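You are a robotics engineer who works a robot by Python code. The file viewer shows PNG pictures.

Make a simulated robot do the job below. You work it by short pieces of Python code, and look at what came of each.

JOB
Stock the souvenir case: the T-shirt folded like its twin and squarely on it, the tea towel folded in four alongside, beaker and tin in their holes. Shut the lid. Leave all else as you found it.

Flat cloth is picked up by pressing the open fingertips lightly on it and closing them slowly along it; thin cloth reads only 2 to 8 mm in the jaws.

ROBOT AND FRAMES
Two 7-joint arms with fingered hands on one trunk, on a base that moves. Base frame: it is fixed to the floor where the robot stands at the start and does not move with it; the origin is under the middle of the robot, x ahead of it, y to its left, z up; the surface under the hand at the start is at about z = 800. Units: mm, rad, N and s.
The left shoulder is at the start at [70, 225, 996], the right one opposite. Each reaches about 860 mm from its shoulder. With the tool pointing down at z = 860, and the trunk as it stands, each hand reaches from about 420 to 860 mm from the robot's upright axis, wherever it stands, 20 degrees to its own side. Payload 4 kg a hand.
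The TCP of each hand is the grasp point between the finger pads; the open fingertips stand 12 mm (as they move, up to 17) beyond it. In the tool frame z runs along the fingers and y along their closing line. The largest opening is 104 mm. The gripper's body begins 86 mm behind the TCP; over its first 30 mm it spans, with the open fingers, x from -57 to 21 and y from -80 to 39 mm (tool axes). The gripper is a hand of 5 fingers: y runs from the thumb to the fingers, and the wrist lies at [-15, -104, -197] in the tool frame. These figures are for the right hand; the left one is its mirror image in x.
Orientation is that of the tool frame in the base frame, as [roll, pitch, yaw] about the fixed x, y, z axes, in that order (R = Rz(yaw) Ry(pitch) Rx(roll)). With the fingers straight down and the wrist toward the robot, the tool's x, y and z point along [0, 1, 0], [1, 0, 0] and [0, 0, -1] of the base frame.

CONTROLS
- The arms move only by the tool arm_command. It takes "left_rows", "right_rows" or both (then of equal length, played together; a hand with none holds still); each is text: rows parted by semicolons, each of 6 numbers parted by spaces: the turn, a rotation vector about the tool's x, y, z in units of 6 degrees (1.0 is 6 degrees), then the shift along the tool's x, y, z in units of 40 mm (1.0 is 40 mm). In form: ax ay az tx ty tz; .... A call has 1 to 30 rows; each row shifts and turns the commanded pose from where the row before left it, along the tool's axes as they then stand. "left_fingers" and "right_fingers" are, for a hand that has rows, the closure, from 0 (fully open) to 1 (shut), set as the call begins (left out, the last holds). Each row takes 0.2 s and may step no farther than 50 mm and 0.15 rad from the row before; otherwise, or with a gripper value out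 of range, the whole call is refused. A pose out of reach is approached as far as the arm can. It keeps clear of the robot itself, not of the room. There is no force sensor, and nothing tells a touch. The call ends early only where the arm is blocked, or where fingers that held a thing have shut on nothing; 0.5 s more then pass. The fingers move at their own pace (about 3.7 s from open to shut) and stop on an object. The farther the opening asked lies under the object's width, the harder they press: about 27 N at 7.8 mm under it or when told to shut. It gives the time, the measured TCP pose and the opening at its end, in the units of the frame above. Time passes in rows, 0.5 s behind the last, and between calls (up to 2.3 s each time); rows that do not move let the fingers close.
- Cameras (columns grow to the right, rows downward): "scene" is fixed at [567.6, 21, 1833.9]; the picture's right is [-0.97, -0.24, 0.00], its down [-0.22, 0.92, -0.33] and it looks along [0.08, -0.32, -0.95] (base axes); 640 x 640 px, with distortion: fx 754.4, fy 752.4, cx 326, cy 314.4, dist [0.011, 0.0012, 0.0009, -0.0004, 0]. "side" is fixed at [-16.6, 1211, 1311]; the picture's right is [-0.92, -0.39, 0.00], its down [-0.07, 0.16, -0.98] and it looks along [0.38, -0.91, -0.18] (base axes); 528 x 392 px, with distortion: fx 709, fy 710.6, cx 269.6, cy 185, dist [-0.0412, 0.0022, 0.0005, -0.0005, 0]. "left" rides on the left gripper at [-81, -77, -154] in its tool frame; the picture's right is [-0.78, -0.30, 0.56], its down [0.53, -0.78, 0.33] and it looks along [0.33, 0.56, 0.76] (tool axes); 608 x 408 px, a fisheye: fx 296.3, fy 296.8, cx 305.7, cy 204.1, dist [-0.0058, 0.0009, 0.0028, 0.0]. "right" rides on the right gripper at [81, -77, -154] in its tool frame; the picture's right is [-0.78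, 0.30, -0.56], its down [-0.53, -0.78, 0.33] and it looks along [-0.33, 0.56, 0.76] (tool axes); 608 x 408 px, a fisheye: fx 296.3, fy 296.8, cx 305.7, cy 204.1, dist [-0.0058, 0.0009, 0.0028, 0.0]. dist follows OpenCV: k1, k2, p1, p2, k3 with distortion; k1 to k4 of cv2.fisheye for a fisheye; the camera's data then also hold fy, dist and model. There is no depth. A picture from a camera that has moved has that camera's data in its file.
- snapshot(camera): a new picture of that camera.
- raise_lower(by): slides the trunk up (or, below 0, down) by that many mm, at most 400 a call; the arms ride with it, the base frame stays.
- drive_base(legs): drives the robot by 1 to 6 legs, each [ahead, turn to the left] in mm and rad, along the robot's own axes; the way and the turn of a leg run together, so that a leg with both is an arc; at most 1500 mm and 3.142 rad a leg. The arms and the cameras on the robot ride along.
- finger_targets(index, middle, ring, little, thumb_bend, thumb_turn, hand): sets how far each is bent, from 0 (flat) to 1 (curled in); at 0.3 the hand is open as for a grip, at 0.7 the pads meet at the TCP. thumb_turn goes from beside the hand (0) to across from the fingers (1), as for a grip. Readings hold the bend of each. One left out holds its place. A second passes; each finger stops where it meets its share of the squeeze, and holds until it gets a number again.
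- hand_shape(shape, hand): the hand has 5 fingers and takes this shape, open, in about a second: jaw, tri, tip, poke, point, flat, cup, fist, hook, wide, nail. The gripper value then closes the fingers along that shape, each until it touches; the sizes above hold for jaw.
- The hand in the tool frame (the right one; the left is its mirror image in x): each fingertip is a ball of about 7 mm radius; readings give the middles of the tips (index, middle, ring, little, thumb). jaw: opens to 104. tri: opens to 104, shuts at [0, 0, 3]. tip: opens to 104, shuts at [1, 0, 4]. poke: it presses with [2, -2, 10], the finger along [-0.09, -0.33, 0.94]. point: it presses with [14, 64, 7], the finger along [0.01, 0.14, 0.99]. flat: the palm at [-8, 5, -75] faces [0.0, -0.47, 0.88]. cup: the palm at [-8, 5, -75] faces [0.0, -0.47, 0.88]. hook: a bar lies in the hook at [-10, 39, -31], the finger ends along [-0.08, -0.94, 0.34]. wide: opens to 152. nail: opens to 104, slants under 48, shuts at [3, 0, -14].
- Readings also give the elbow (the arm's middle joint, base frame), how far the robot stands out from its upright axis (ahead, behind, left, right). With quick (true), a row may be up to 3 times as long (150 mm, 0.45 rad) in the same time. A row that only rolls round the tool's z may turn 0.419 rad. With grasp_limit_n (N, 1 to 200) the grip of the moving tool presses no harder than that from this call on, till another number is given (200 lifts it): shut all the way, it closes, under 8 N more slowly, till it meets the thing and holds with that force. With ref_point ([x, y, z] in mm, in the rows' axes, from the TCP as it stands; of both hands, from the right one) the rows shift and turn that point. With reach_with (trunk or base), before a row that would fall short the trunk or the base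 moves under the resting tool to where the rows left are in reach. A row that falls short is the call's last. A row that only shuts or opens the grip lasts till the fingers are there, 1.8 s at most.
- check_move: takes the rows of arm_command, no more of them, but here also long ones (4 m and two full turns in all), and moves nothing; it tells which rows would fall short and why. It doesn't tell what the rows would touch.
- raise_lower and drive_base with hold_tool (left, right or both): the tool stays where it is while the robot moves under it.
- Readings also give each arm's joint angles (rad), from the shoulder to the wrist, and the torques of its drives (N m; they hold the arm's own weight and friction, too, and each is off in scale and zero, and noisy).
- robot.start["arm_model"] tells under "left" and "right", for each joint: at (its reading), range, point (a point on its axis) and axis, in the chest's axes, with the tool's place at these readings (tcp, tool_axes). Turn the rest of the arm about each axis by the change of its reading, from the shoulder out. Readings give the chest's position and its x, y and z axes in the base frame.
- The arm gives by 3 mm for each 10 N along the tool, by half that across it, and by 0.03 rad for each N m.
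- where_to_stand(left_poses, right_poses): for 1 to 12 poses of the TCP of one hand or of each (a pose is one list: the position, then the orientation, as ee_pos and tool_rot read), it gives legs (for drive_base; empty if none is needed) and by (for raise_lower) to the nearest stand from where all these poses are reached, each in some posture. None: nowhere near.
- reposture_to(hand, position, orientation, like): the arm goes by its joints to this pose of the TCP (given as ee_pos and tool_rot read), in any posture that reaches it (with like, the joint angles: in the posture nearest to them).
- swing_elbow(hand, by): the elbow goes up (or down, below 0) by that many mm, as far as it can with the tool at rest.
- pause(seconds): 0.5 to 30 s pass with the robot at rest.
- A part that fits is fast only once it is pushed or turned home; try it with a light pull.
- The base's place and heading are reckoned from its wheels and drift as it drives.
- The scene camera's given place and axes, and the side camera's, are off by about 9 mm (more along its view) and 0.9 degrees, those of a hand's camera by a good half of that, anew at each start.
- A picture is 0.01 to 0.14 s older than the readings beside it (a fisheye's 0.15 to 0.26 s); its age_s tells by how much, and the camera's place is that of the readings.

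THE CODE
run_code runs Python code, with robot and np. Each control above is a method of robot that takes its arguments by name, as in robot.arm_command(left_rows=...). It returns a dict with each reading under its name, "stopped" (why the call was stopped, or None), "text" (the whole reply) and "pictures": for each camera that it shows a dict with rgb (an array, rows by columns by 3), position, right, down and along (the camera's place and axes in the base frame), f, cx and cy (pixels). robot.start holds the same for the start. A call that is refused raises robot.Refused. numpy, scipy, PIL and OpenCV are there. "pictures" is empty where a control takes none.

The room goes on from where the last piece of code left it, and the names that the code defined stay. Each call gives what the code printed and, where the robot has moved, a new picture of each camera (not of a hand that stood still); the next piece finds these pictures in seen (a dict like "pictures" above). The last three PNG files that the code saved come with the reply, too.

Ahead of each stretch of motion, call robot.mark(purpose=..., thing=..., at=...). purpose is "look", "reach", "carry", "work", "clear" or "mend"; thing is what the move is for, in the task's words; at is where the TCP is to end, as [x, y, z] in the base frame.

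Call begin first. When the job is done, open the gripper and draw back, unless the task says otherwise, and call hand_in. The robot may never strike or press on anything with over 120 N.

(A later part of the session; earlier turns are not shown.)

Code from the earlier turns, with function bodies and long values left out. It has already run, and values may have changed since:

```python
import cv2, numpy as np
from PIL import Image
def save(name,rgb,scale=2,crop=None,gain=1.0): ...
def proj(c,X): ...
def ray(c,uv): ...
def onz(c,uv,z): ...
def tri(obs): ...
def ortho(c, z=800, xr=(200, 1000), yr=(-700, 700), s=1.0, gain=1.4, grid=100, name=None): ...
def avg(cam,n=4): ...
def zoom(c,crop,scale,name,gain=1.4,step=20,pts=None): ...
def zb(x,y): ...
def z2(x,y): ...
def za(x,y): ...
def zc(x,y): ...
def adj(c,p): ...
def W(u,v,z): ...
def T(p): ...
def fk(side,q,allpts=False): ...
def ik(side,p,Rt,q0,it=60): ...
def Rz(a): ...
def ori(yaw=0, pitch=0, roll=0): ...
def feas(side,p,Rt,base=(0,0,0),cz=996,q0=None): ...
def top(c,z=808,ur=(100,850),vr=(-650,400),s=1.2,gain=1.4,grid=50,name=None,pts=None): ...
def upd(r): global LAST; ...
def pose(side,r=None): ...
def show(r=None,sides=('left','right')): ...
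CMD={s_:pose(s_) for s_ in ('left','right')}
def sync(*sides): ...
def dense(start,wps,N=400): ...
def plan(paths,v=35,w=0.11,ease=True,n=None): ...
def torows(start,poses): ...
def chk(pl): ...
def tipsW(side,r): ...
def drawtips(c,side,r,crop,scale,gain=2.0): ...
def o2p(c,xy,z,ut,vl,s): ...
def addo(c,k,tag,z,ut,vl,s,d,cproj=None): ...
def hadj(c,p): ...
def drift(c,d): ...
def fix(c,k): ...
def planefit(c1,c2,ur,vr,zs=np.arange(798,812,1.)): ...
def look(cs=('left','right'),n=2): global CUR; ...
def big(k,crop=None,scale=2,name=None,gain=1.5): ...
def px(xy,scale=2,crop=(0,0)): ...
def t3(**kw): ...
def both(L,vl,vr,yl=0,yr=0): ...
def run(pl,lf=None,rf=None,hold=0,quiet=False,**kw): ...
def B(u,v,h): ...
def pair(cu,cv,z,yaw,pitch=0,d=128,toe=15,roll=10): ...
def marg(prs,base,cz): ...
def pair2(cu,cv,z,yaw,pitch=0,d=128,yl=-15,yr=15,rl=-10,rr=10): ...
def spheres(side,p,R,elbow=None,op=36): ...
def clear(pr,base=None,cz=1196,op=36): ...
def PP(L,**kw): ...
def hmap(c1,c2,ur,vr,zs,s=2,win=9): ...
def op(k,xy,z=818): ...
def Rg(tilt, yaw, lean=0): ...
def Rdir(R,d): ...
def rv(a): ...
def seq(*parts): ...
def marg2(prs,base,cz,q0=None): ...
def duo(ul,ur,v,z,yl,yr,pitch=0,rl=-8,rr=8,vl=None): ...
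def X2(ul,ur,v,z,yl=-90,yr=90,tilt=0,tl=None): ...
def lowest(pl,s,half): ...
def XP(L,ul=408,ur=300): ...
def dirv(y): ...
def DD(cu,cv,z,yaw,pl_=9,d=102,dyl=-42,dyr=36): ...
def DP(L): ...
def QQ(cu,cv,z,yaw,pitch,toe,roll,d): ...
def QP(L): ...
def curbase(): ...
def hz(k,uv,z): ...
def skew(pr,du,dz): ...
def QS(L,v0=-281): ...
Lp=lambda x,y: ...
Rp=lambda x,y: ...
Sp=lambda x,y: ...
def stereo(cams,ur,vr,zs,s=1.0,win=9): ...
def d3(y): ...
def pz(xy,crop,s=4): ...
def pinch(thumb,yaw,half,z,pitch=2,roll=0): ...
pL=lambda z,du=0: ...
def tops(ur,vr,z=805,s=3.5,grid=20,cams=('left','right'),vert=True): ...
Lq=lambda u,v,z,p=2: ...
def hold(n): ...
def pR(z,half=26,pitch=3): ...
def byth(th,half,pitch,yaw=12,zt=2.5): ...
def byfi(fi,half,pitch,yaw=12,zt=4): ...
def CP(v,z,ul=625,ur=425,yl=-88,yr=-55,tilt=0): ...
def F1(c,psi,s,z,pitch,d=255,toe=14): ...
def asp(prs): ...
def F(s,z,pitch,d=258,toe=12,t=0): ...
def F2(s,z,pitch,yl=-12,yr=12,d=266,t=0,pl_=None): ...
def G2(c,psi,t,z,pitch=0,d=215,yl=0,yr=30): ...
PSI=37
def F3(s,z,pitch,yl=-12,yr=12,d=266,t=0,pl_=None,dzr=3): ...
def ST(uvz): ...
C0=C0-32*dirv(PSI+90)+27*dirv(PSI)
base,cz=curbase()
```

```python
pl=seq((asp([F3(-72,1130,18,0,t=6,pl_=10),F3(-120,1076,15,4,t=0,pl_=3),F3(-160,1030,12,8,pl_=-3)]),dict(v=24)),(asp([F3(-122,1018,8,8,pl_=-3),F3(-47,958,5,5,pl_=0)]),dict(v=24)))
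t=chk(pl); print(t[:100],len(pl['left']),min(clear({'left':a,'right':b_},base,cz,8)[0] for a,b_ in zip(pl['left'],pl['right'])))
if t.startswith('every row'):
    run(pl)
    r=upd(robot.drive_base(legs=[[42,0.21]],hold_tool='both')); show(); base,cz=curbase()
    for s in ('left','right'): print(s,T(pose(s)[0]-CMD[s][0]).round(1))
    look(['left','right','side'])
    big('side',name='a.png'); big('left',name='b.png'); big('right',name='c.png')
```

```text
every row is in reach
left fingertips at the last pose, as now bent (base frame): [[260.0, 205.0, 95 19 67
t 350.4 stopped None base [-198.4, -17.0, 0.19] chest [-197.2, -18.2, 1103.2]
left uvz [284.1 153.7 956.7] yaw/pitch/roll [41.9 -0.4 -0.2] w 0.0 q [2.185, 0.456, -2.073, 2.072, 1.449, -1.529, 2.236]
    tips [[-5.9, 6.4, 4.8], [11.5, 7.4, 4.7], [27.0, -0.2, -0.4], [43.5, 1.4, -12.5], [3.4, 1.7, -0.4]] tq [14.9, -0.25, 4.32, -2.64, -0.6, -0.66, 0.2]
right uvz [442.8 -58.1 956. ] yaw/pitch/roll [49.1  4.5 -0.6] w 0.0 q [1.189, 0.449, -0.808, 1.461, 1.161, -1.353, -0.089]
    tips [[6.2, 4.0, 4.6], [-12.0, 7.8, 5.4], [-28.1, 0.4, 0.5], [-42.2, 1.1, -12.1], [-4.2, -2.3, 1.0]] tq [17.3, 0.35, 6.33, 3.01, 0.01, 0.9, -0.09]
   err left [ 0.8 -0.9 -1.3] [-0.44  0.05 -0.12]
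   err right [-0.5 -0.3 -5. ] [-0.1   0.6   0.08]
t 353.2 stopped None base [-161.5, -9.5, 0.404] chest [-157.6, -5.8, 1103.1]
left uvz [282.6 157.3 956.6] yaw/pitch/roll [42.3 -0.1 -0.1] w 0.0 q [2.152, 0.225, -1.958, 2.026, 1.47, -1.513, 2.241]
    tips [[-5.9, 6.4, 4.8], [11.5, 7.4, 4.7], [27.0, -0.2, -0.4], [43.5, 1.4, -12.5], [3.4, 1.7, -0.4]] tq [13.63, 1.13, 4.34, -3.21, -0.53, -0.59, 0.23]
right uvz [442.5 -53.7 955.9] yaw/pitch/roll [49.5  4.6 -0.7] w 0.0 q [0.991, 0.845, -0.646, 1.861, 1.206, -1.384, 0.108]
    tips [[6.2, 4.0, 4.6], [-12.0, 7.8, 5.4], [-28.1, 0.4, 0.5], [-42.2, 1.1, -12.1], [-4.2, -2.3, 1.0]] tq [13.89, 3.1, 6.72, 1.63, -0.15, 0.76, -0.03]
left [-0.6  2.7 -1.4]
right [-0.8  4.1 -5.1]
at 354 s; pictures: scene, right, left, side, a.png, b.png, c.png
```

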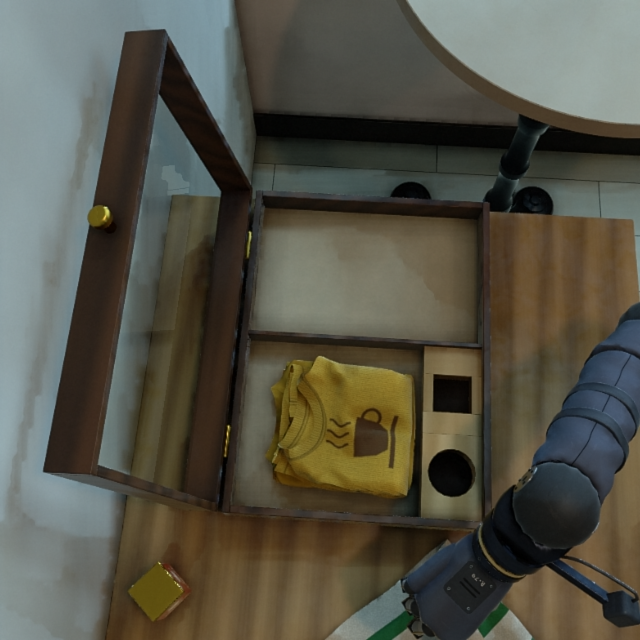

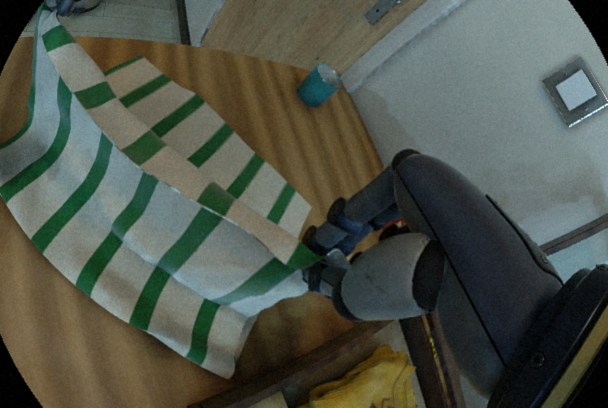

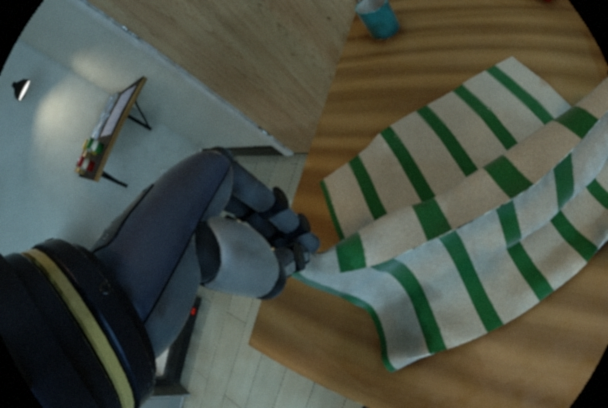

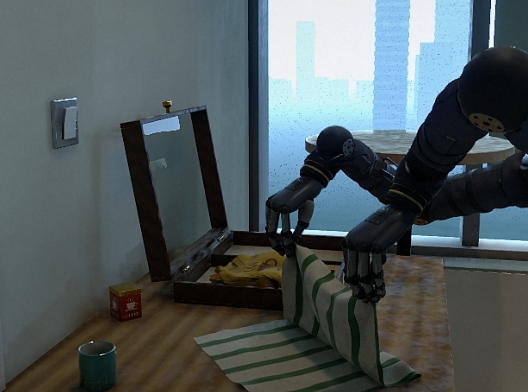

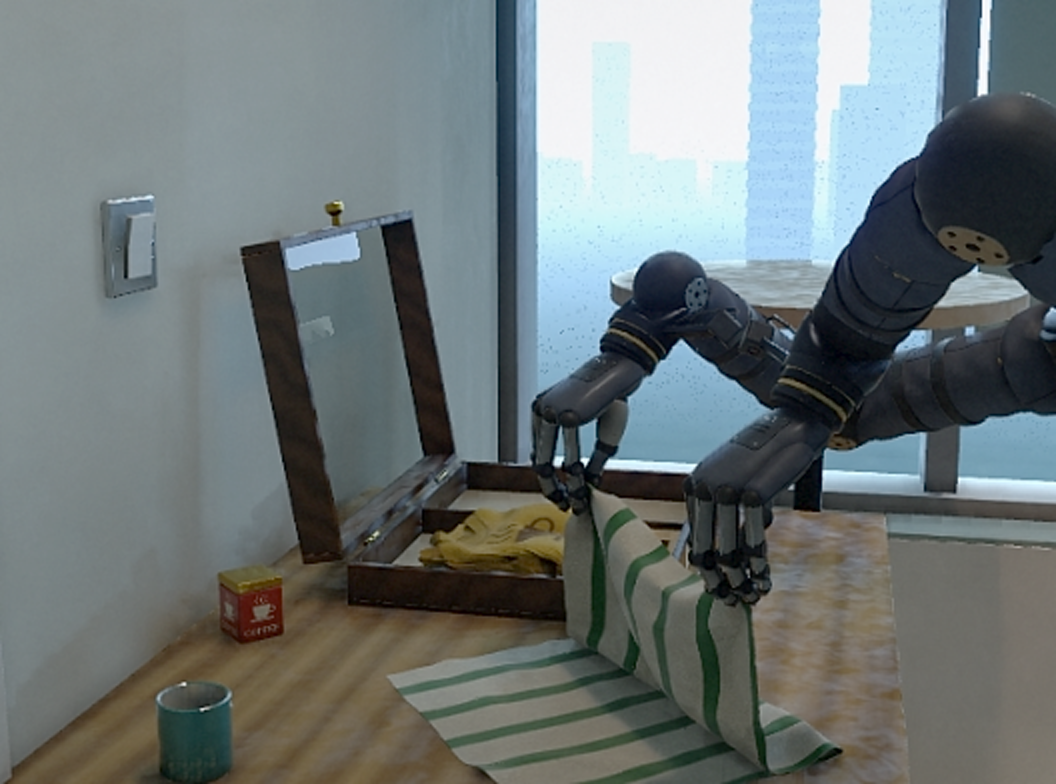

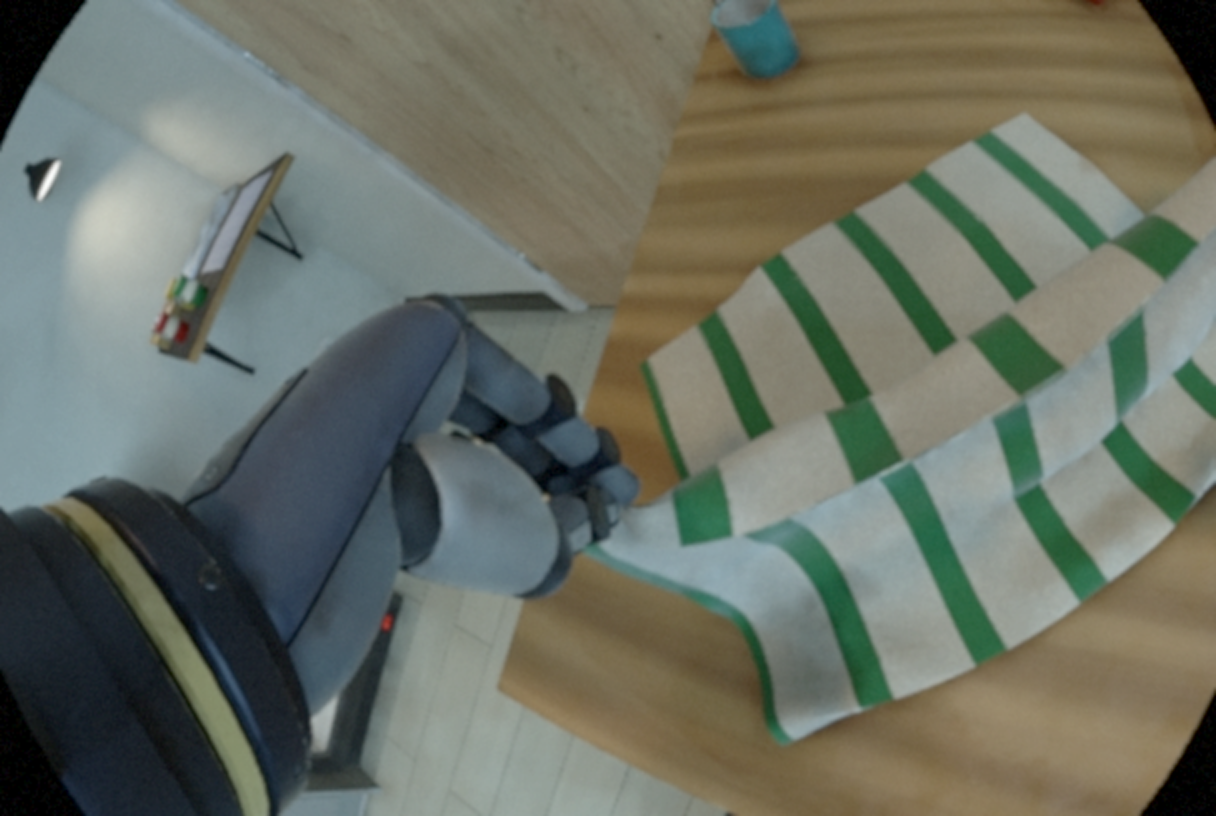

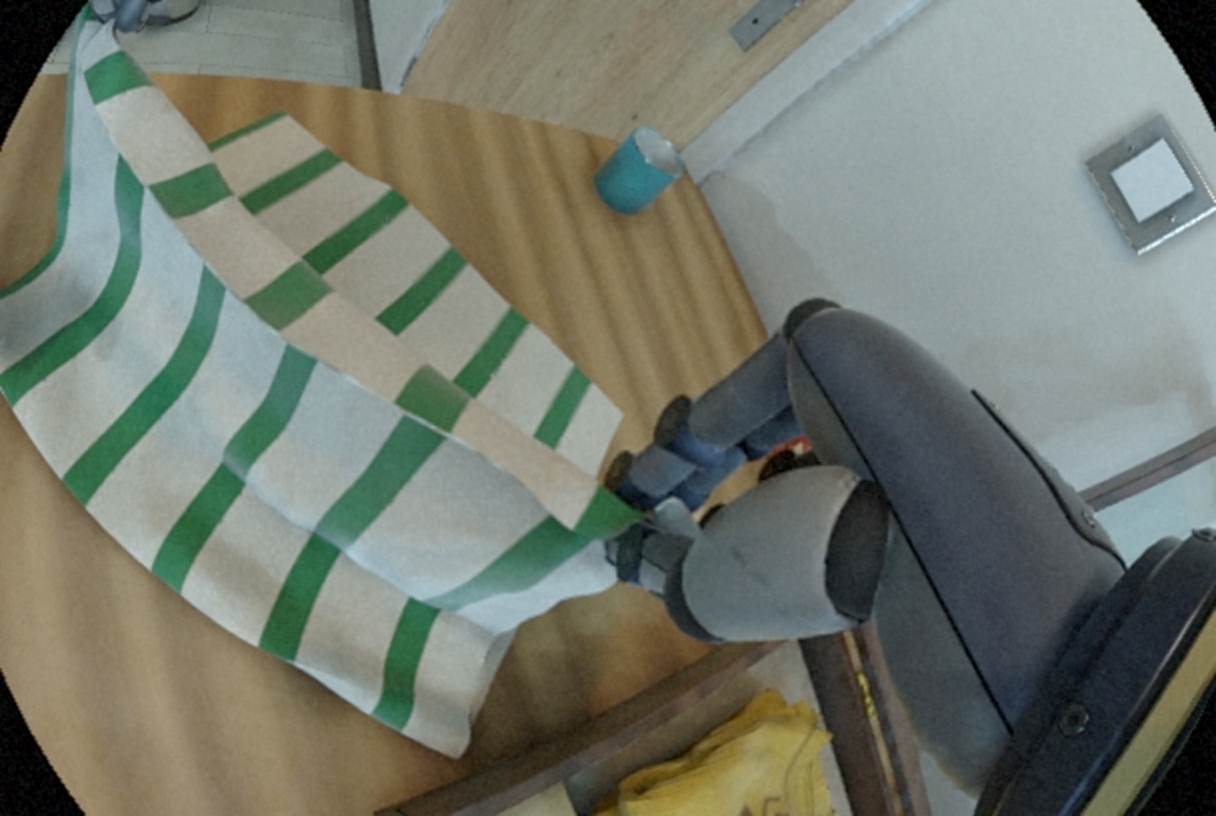

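```python
CMD['left']=(CMD['left'][0]+W(-1.5,3.6,-0.1),Rz(0.4)@CMD['left'][1]); CMD['right']=(CMD['right'][0]+W(-0.3,4.4,-0.1),Rz(0.4)@CMD['right'][1])
def WS(s,t,z): q=C0+s*dirv(PSI)+t*dirv(PSI+90); return W(q[0],q[1],z)
def topS(c,z=805,sr=(-190,190),tr=(-220,220),s=2.2,gain=1.5,grid=20,pts=None):
    xs=np.arange(sr[1],sr[0],-1/s); ys=np.arange(tr[1],tr[0],-1/s); Y,X=np.meshgrid(ys,xs)
    Pw=WS(0,0,z)+X[...,None]*d3(PSI)+Y[...,None]*d3(PSI+90)
    uv=proj(c,Pw).astype(np.float32); im=cv2.remap(c['rgb'],uv[...,0],uv[...,1],cv2.INTER_CUBIC)
    im=np.clip(255*(im/255.0)**(1/gain),0,255).astype(np.uint8); ov=im.copy()
    gs=range(int(np.ceil(sr[0]/grid))*grid,sr[1]+1,grid); gt=range(int(np.ceil(tr[0]/grid))*grid,tr[1]+1,grid)
    for x in gs: r=int(round((sr[1]-x)*s)); cv2.line(ov,(0,r),(im.shape[1],r),(0,255,255),1)
    for y in gt: q=int(round((tr[1]-y)*s)); cv2.line(ov,(q,0),(q,im.shape[0]),(0,255,255),1)
    im=cv2.addWeighted(ov,0.22,im,0.78,0)
    for x in gs: r=int(round((sr[1]-x)*s)); cv2.putText(im,str(x),(2,r-2),0,0.38,(255,255,255),1)
    for y in gt: q=int(round((tr[1]-y)*s)); cv2.putText(im,str(y),(q+2,12),0,0.35,(255,255,255),1)
    if pts is not None:
        for p in pts: cv2.circle(im,(int(round((tr[1]-p[1])*s)),int(round((sr[1]-p[0])*s))),4,(255,0,0),1)
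    return im
def mapS(z=805,**kw):
    tp=[ST(T(p)) for s_ in ('left','right') for p in tipsW(s_,LAST)]
    for k,n in (('left','b.png'),('right','c.png')): Image.fromarray(topS(CUR[k],z,pts=tp,**kw)).save(n)
    return np.round(tp)
look(['left','right'],3); mapS()
for nm,l,r in [('cornerL',(641,364),(285,112)),('cornerR',(1026,113),(624,414)),('s4',(836,222),(452,249)),('fold s3',(1005,652),(85,505)),('fold s4',(1105,580),(180,590))]:
    X=t3(left=px(l),right=px(r)); print(nm,ST(X[0]),X[1])
for s in ('left','right'): print(s,ST(T(pose(s)[0])))
```

```text
cornerL [113.7 168.9 803. ] [1.1, 1.1]
cornerR [ 129.4 -156.   810. ] [0.8, 0.8]
s4 [128.7   6.  808. ] [0.3, 0.3]
fold s3 [-141.8   30.9  812. ] [1.1, 1.1]
fold s4 [-134.9  -28.2  810. ] [0.1, 0.1]
left [-45.9 135.5 956.6]
right [ -45.2 -129.3  955.9]
at 354 s; pictures: b.png, c.png
```

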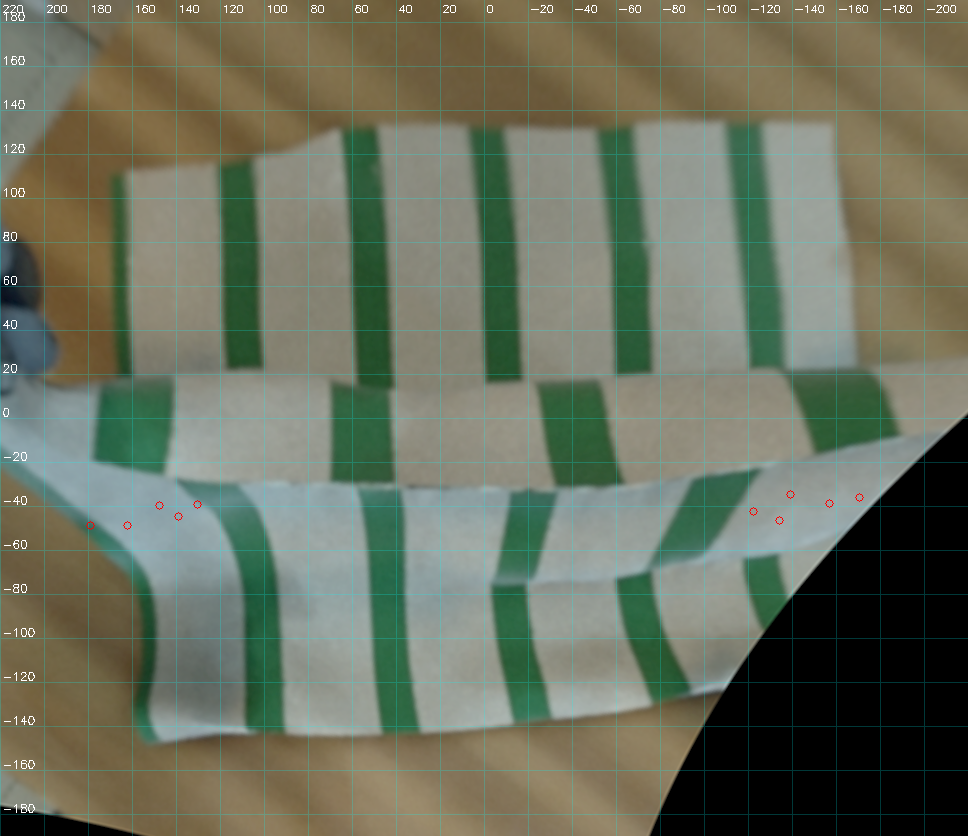

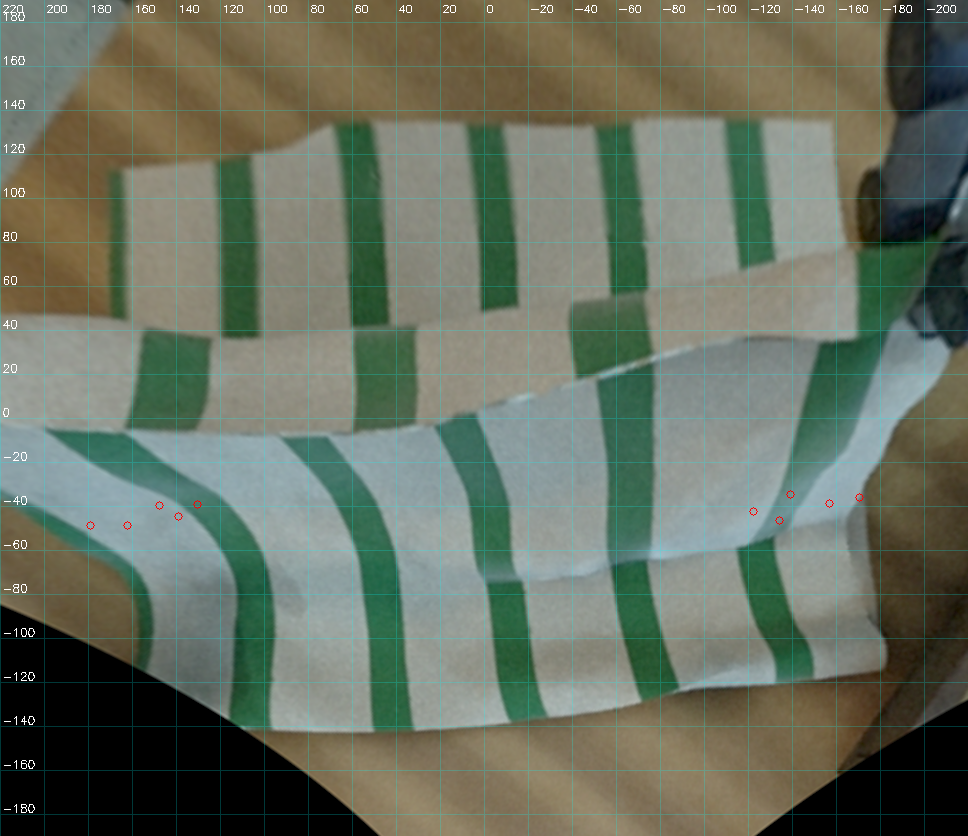

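```python
def HP(l,r,z,pitch,yl=0,yr=12,dzr=4.5,dzl=1):
    return {'left':(WS(l[0],l[1],z+dzl),ori(PSI+yl,pitch,0)),'right':(WS(r[0],r[1],z+dzr),ori(PSI+yr,pitch,0))}
prs=[HP((5,138),(15,-129),908,0,3),HP((55,141),(72,-128),860,-7),HP((86,142),(106,-127),830,-12)]
pl=plan(asp(prs),v=22)
t=chk(pl); print(t[:30],len(pl['left']),min(clear({'left':a,'right':b_},base,cz,8)[0] for a,b_ in zip(pl['left'],pl['right'])))
if t.startswith('every row'):
    run(pl)
    look(['left','right','side'],3)
    print(mapS(808)); big('side',crop=(150,250,450,392),scale=4,name='a.png',gain=1.8)
```

```text
every row is in reach
left fin 12 64
t 356.7 stopped None base [-161.6, -9.5, 0.404] chest [-157.5, -5.8, 1102.9]
left uvz [385.2 240.3 829.8] yaw/pitch/roll [ 36.7 -12.4  -0.2] w 0.0 q [1.833, 0.367, -2.115, 1.616, 1.346, -1.154, 1.744]
    tips [[-5.9, 6.4, 4.8], [11.5, 8.4, 3.8], [27.0, -0.2, -0.4], [43.5, 1.4, -12.5], [3.4, 1.7, -0.4]] tq [17.73, 0.1, 5.15, -2.12, -0.6, -0.1, 0.17]
right uvz [559.9  37.8 828.7] yaw/pitch/roll [ 49.3 -12.1   0.3] w 0.0 q [1.21, 0.29, -0.899, 0.885, 1.038, -1.323, -0.218]
    tips [[4.8, 4.0, 4.6], [-11.1, 8.1, 6.5], [-28.1, 0.4, 0.5], [-42.2, 1.1, -12.1], [-4.2, -2.3, 1.0]] tq [19.66, 0.56, 4.88, 4.07, 0.05, 0.65, -0.02]
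   err left [ 1.2 -1.5 -1.2] [-0.42  0.15 -0.28]
   err right [-2.  -1.3 -5.8] [0.04 0.31 0.21]
[[  91.  134.  824.]
 [  94.  152.  824.]
 [  86.  167.  830.]
 [  90.  184.  842.]
 [  88.  143.  830.]
 [ 106. -121.  823.]
 [ 112. -136.  821.]
 [ 110. -154.  828.]
 [ 116. -167.  840.]
 [ 102. -131.  828.]]
at 357 s; pictures: scene, right, left, side, b.png, c.png, a.png
```

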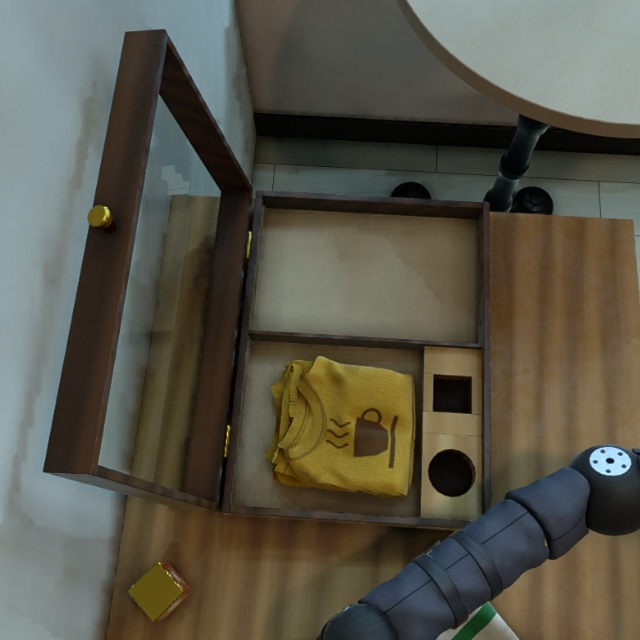

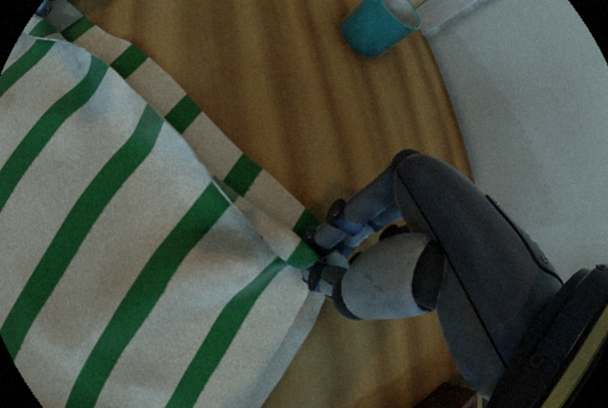

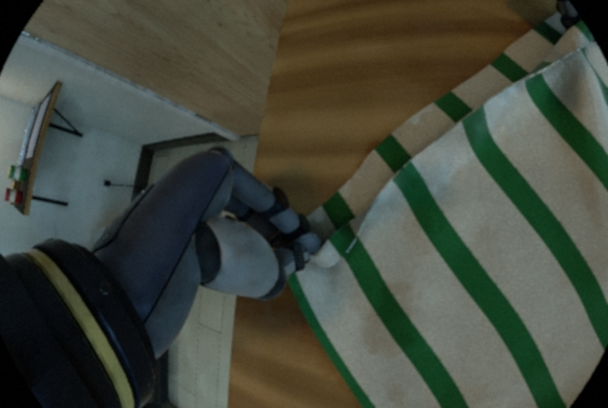

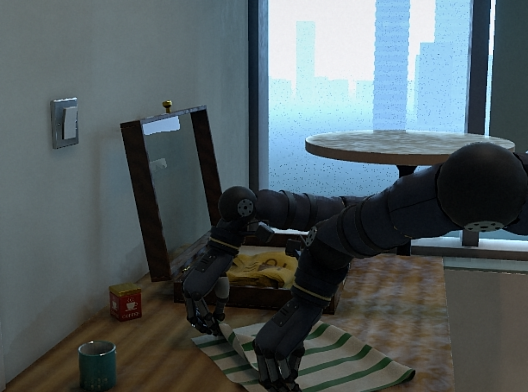

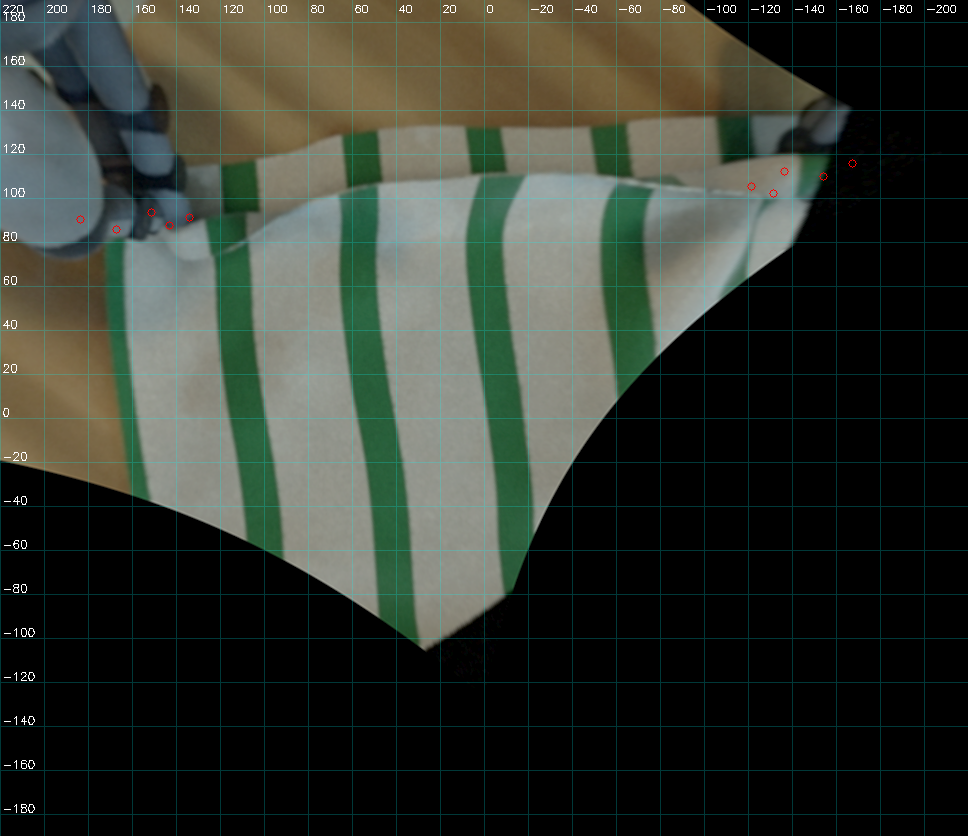

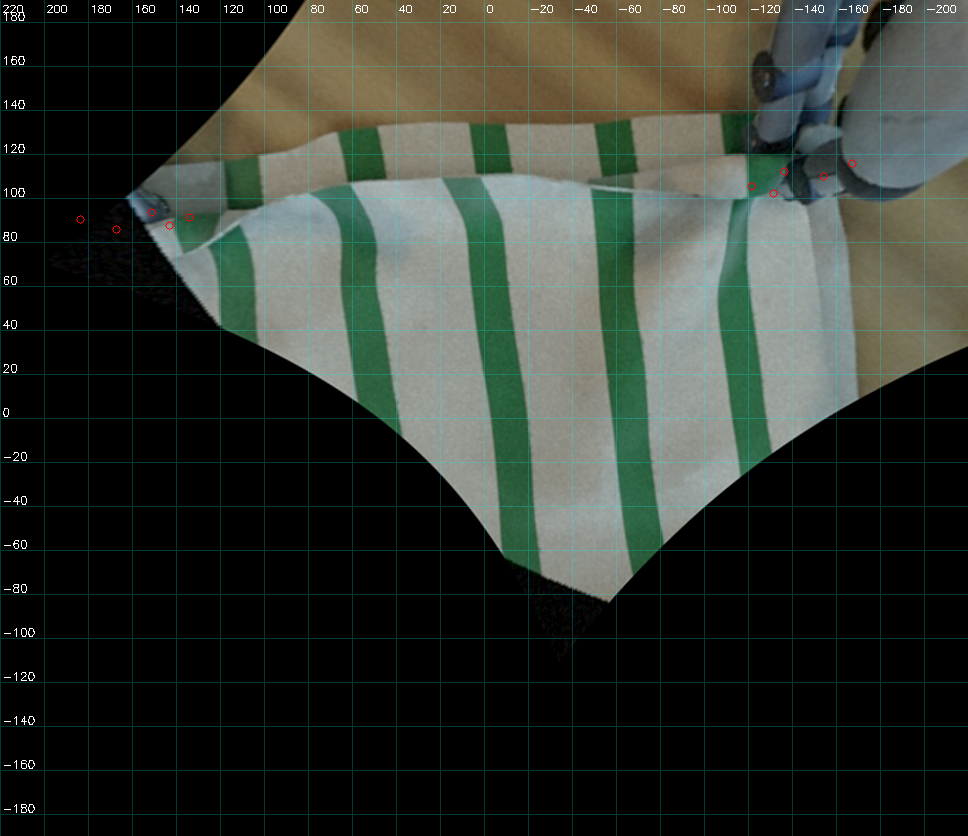

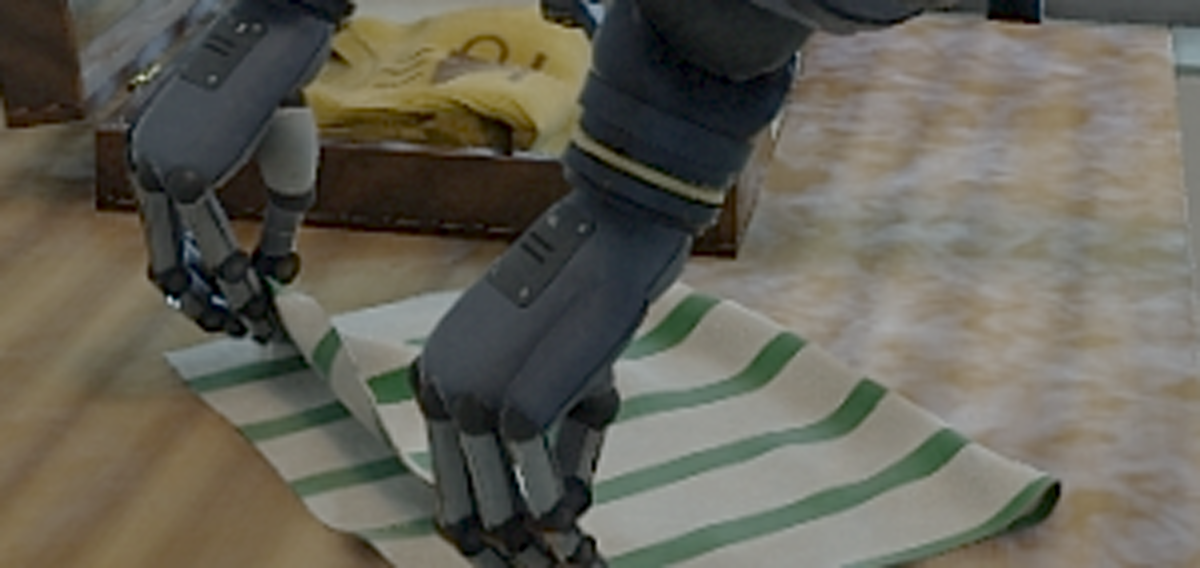

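```python
a=plan(asp([HP((95,142),(118,-131),821,-10)]),n=3,ease=False)
keep=dict(CMD); CMD.update({s:a[s][-1] for s in a})
b_=seq((asp([HP((106,142.5),(129,-130),821.5,-4)]),dict(n=4,ease=False)),(asp([HP((136,144),(159,-127),822,0),HP((146,145),(166,-126),845,5)]),dict(n=6,ease=False)))
CMD.update(keep)
t=chk({s:a[s]+b_[s] for s in a}); print(t[:100])
if t.startswith('every row'):
    run(a,quiet=True)
    robot.mark(purpose='clear',thing='tea towel',at=list(map(float,b_['left'][-1][0])))
    run(b_,lf=0.8,rf=0.8)
    look(['left','right','side'],3)
    print(mapS(808)); big('side',crop=(150,250,450,392),scale=4,name='a.png',gain=1.8)
```

```text
every row is in reach
left fingertips at the last pose, as now bent (base frame): [[382.0, 353.0, 84
t 360.9 stopped None base [-161.5, -9.5, 0.404] chest [-157.5, -5.5, 1103.0]
left uvz [431.1 278.5 843.9] yaw/pitch/roll [37.2  4.6 -0.2] w 20.5 q [1.829, 0.354, -2.152, 1.618, 1.026, -1.199, 1.899]
    tips [[-5.4, 17.1, 3.7], [11.6, 18.3, 4.0], [27.2, 18.2, -0.8], [42.4, 19.4, -12.3], [-0.3, -19.6, 2.7]] tq [18.82, 0.3, 5.09, -1.7, -0.73, -0.28, 0.17]
right uvz [607.2  75.5 842.7] yaw/pitch/roll [49.1  4.5  0.4] w 21.5 q [1.18, 0.255, -0.803, 0.819, 1.059, -1.045, -0.326]
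    tips [[6.5, 17.8, 5.3], [-10.5, 17.7, 3.3], [-28.0, 18.3, 0.1], [-42.2, 20.6, -12.7], [-0.3, -18.9, 3.7]] tq [20.77, -0.19, 4.31, 4.45, 0.26, 0.79, -0.08]
   err left [ 0.9 -1.9 -2.1] [-0.4   0.13  0.18]
   err right [-2.  -0.5 -6.8] [-0.23  0.6   0.16]
[[ 163.  138.  842.]
 [ 164.  155.  841.]
 [ 164.  170.  846.]
 [ 164.  186.  858.]
 [ 126.  143.  840.]
 [ 180. -115.  839.]
 [ 184. -132.  841.]
 [ 188. -149.  844.]
 [ 192. -162.  857.]
 [ 146. -129.  838.]]
at 361 s; pictures: scene, right, left, side, b.png, c.png, a.png
```

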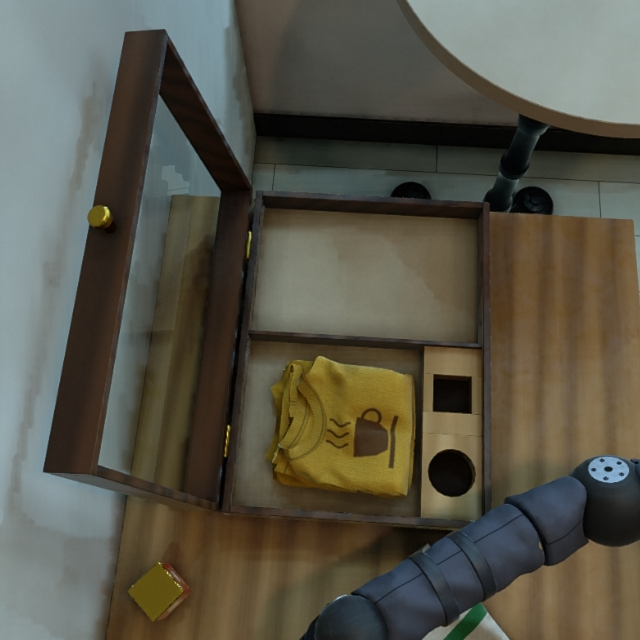

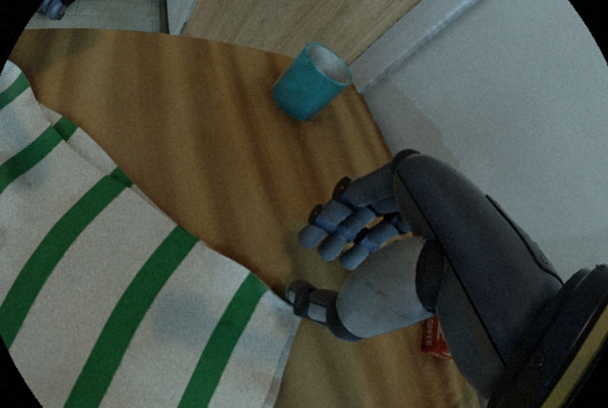

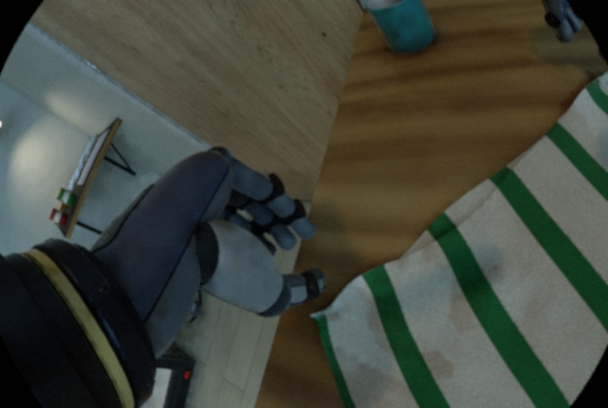

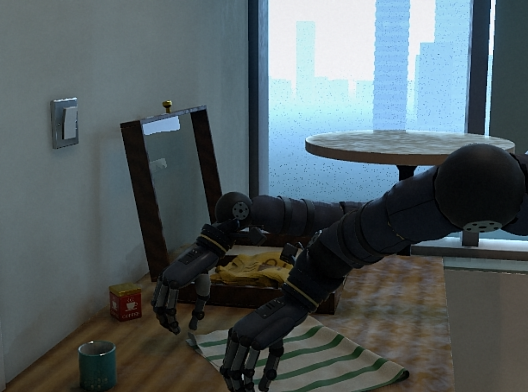

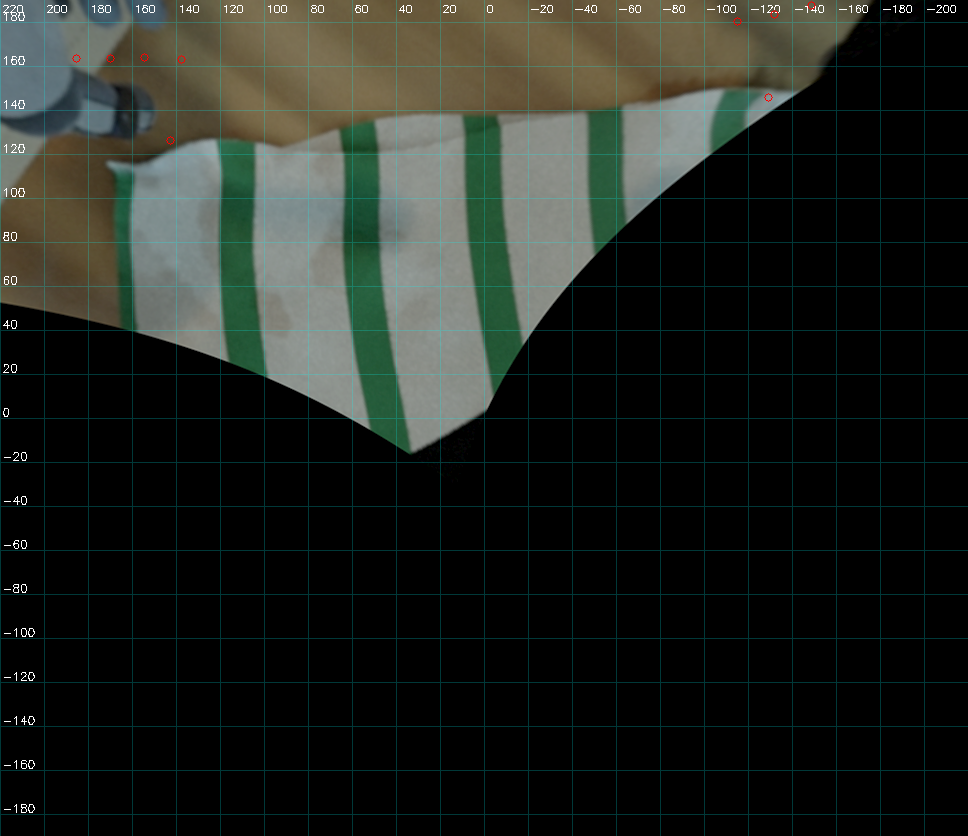

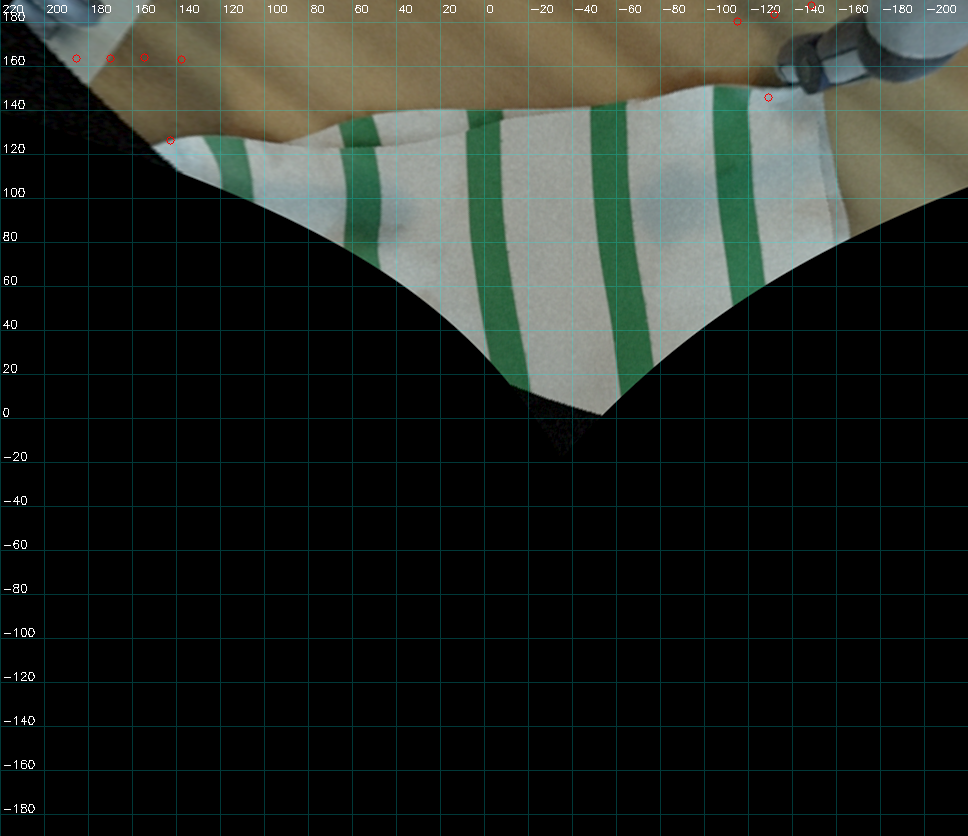

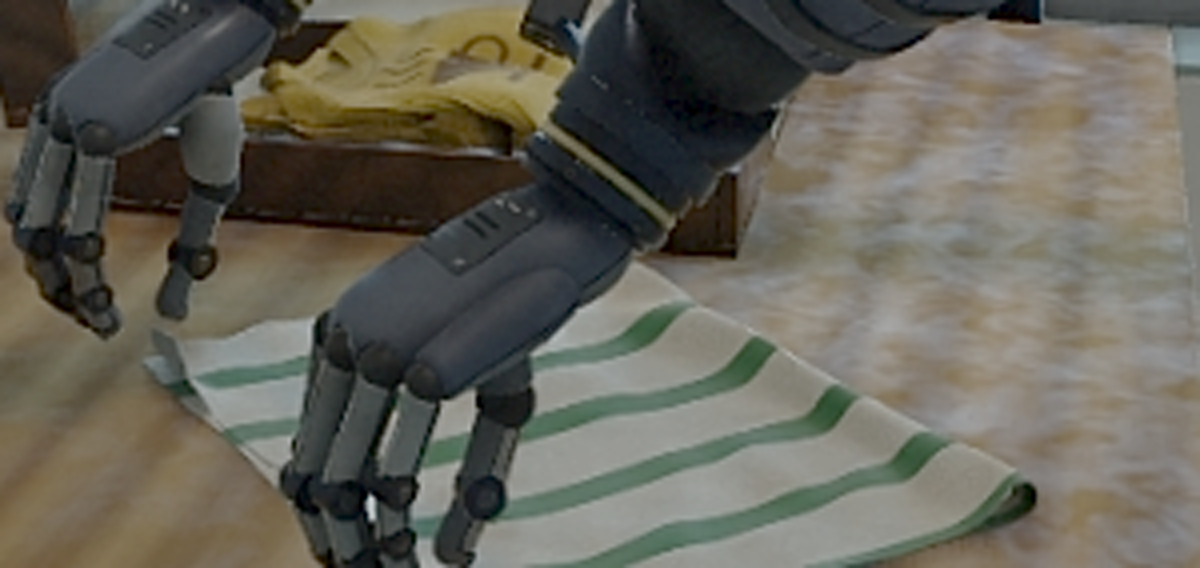

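```python
PS2=PSI-90+2.5
def pinS(th,yaw,half,z,pitch,roll=0):
    R=ori(yaw,pitch,roll); return (WS(th[0],th[1],z)+half*np.cos(np.radians(pitch))*d3(yaw),R)
YL,YR=PS2-10,PS2+22
gl=lambda z,half=28,pitch=5:pinS((103,173),YL,half,z,pitch)
gr=lambda z,half=28,pitch=5:pinS((-115,163),YR,half,z,pitch)
mid={'left':(WS(135,160,885),ori(-18,4)),'right':(WS(20,-10,905),ori(15,4))}
robot.mark(purpose='reach',thing='tea towel',at=list(map(float,gl(811)[0])))
pl=plan({'left':[mid['left'],gl(852)],'right':[mid['right'],gr(856)]},v=34,w=0.13)
prs=[{'left':a,'right':b_} for a,b_ in zip(pl['left'],pl['right'])]
dn=seq(({'left':[mid['left'],gl(852)],'right':[mid['right'],gr(856)]},dict(v=34,w=0.13)),({'left':[gl(811),gl(810,28,14)],'right':[gr(813),gr(812,28,14)]},dict(n=4)))
t=chk(dn); print(t[:200],len(prs),[clear(p,base,cz,28)[0] for p in prs],marg(prs,base,cz).round(2))
```

```text
every row is in reach
left fingertips at the last pose, as now bent (base frame): [[347.0, 302.0, 809.0], [361.0, 312.0, 809.0], [372.0, 323.0, 813.0], [384.0, 334.0, 825.0], [329.0, 332.0, 801.0]]
ri 16 [74, 71, 67, 63, 59, 55, 52, 50, 47, 42, 36, 32, 31, 34, 40, 44] [0.64 0.67 0.65 0.73 0.7  0.8  0.76 0.85 0.78 0.79 0.78 0.74 0.78 0.68
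 0.8  0.63 0.83 0.58 0.85 0.53 0.89 0.48 0.92 0.45 0.96 0.42 0.99 0.39
 0.95 0.34 0.92 0.28]
at 361 s; pictures: scene, side
```

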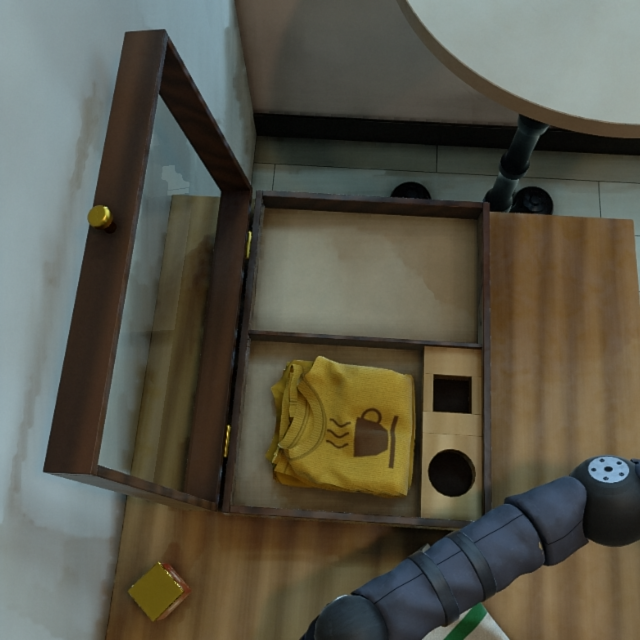

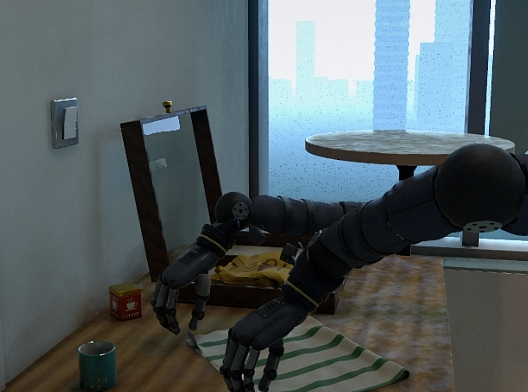

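```python
run(pl,lf=0.6,rf=0.6)
look(['left','right','side'],3)
print(mapS(807,sr=(-190,190),tr=(-220,220))); big('right',name='a.png')
```

```text
t 364.7 stopped None base [-161.6, -9.5, 0.404] chest [-157.7, -6.1, 1107.5]
left uvz [393.6 249.8 850.6] yaw/pitch/roll [-60.5   5.   -0.1] w 39.0 q [1.583, 0.682, -1.805, 1.471, 2.1, -0.74, -0.761]
    tips [[-6.3, 26.5, 3.4], [11.7, 28.7, 4.1], [28.3, 28.7, 0.2], [43.2, 30.1, -12.4], [-0.5, -29.0, 3.0]] tq [17.72, -0.03, 6.72, -0.47, 0.54, 0.61, 0.17]
right uvz [233.6 123.8 852.8] yaw/pitch/roll [-28.4   4.8  -0.4] w 41.2 q [1.606, -0.002, -1.812, 1.96, 1.189, -1.993, 2.651]
    tips [[5.6, 27.9, 3.8], [-10.7, 28.1, 3.5], [-28.7, 27.8, 0.2], [-41.8, 31.2, -12.1], [-0.1, -28.9, 2.9]] tq [13.27, 0.46, 6.36, -0.08, -0.25, -0.62, -0.09]
   err left [ 0.9 -2.8 -1.4] [-0.09  0.08 -0.01]
   err right [-1.8 -0.5 -3.2] [-0.32  0.32  0.08]
[[  89.  117.  850.]
 [ 106.  112.  849.]
 [ 123.  110.  853.]
 [ 138.  108.  866.]
 [ 102.  171.  845.]
 [ -88.  115.  851.]
 [-103.  108.  852.]
 [-120.  101.  855.]
 [-131.   94.  868.]
 [-117.  164.  848.]]
at 365 s; pictures: scene, right, left, side, b.png, c.png, a.png
```

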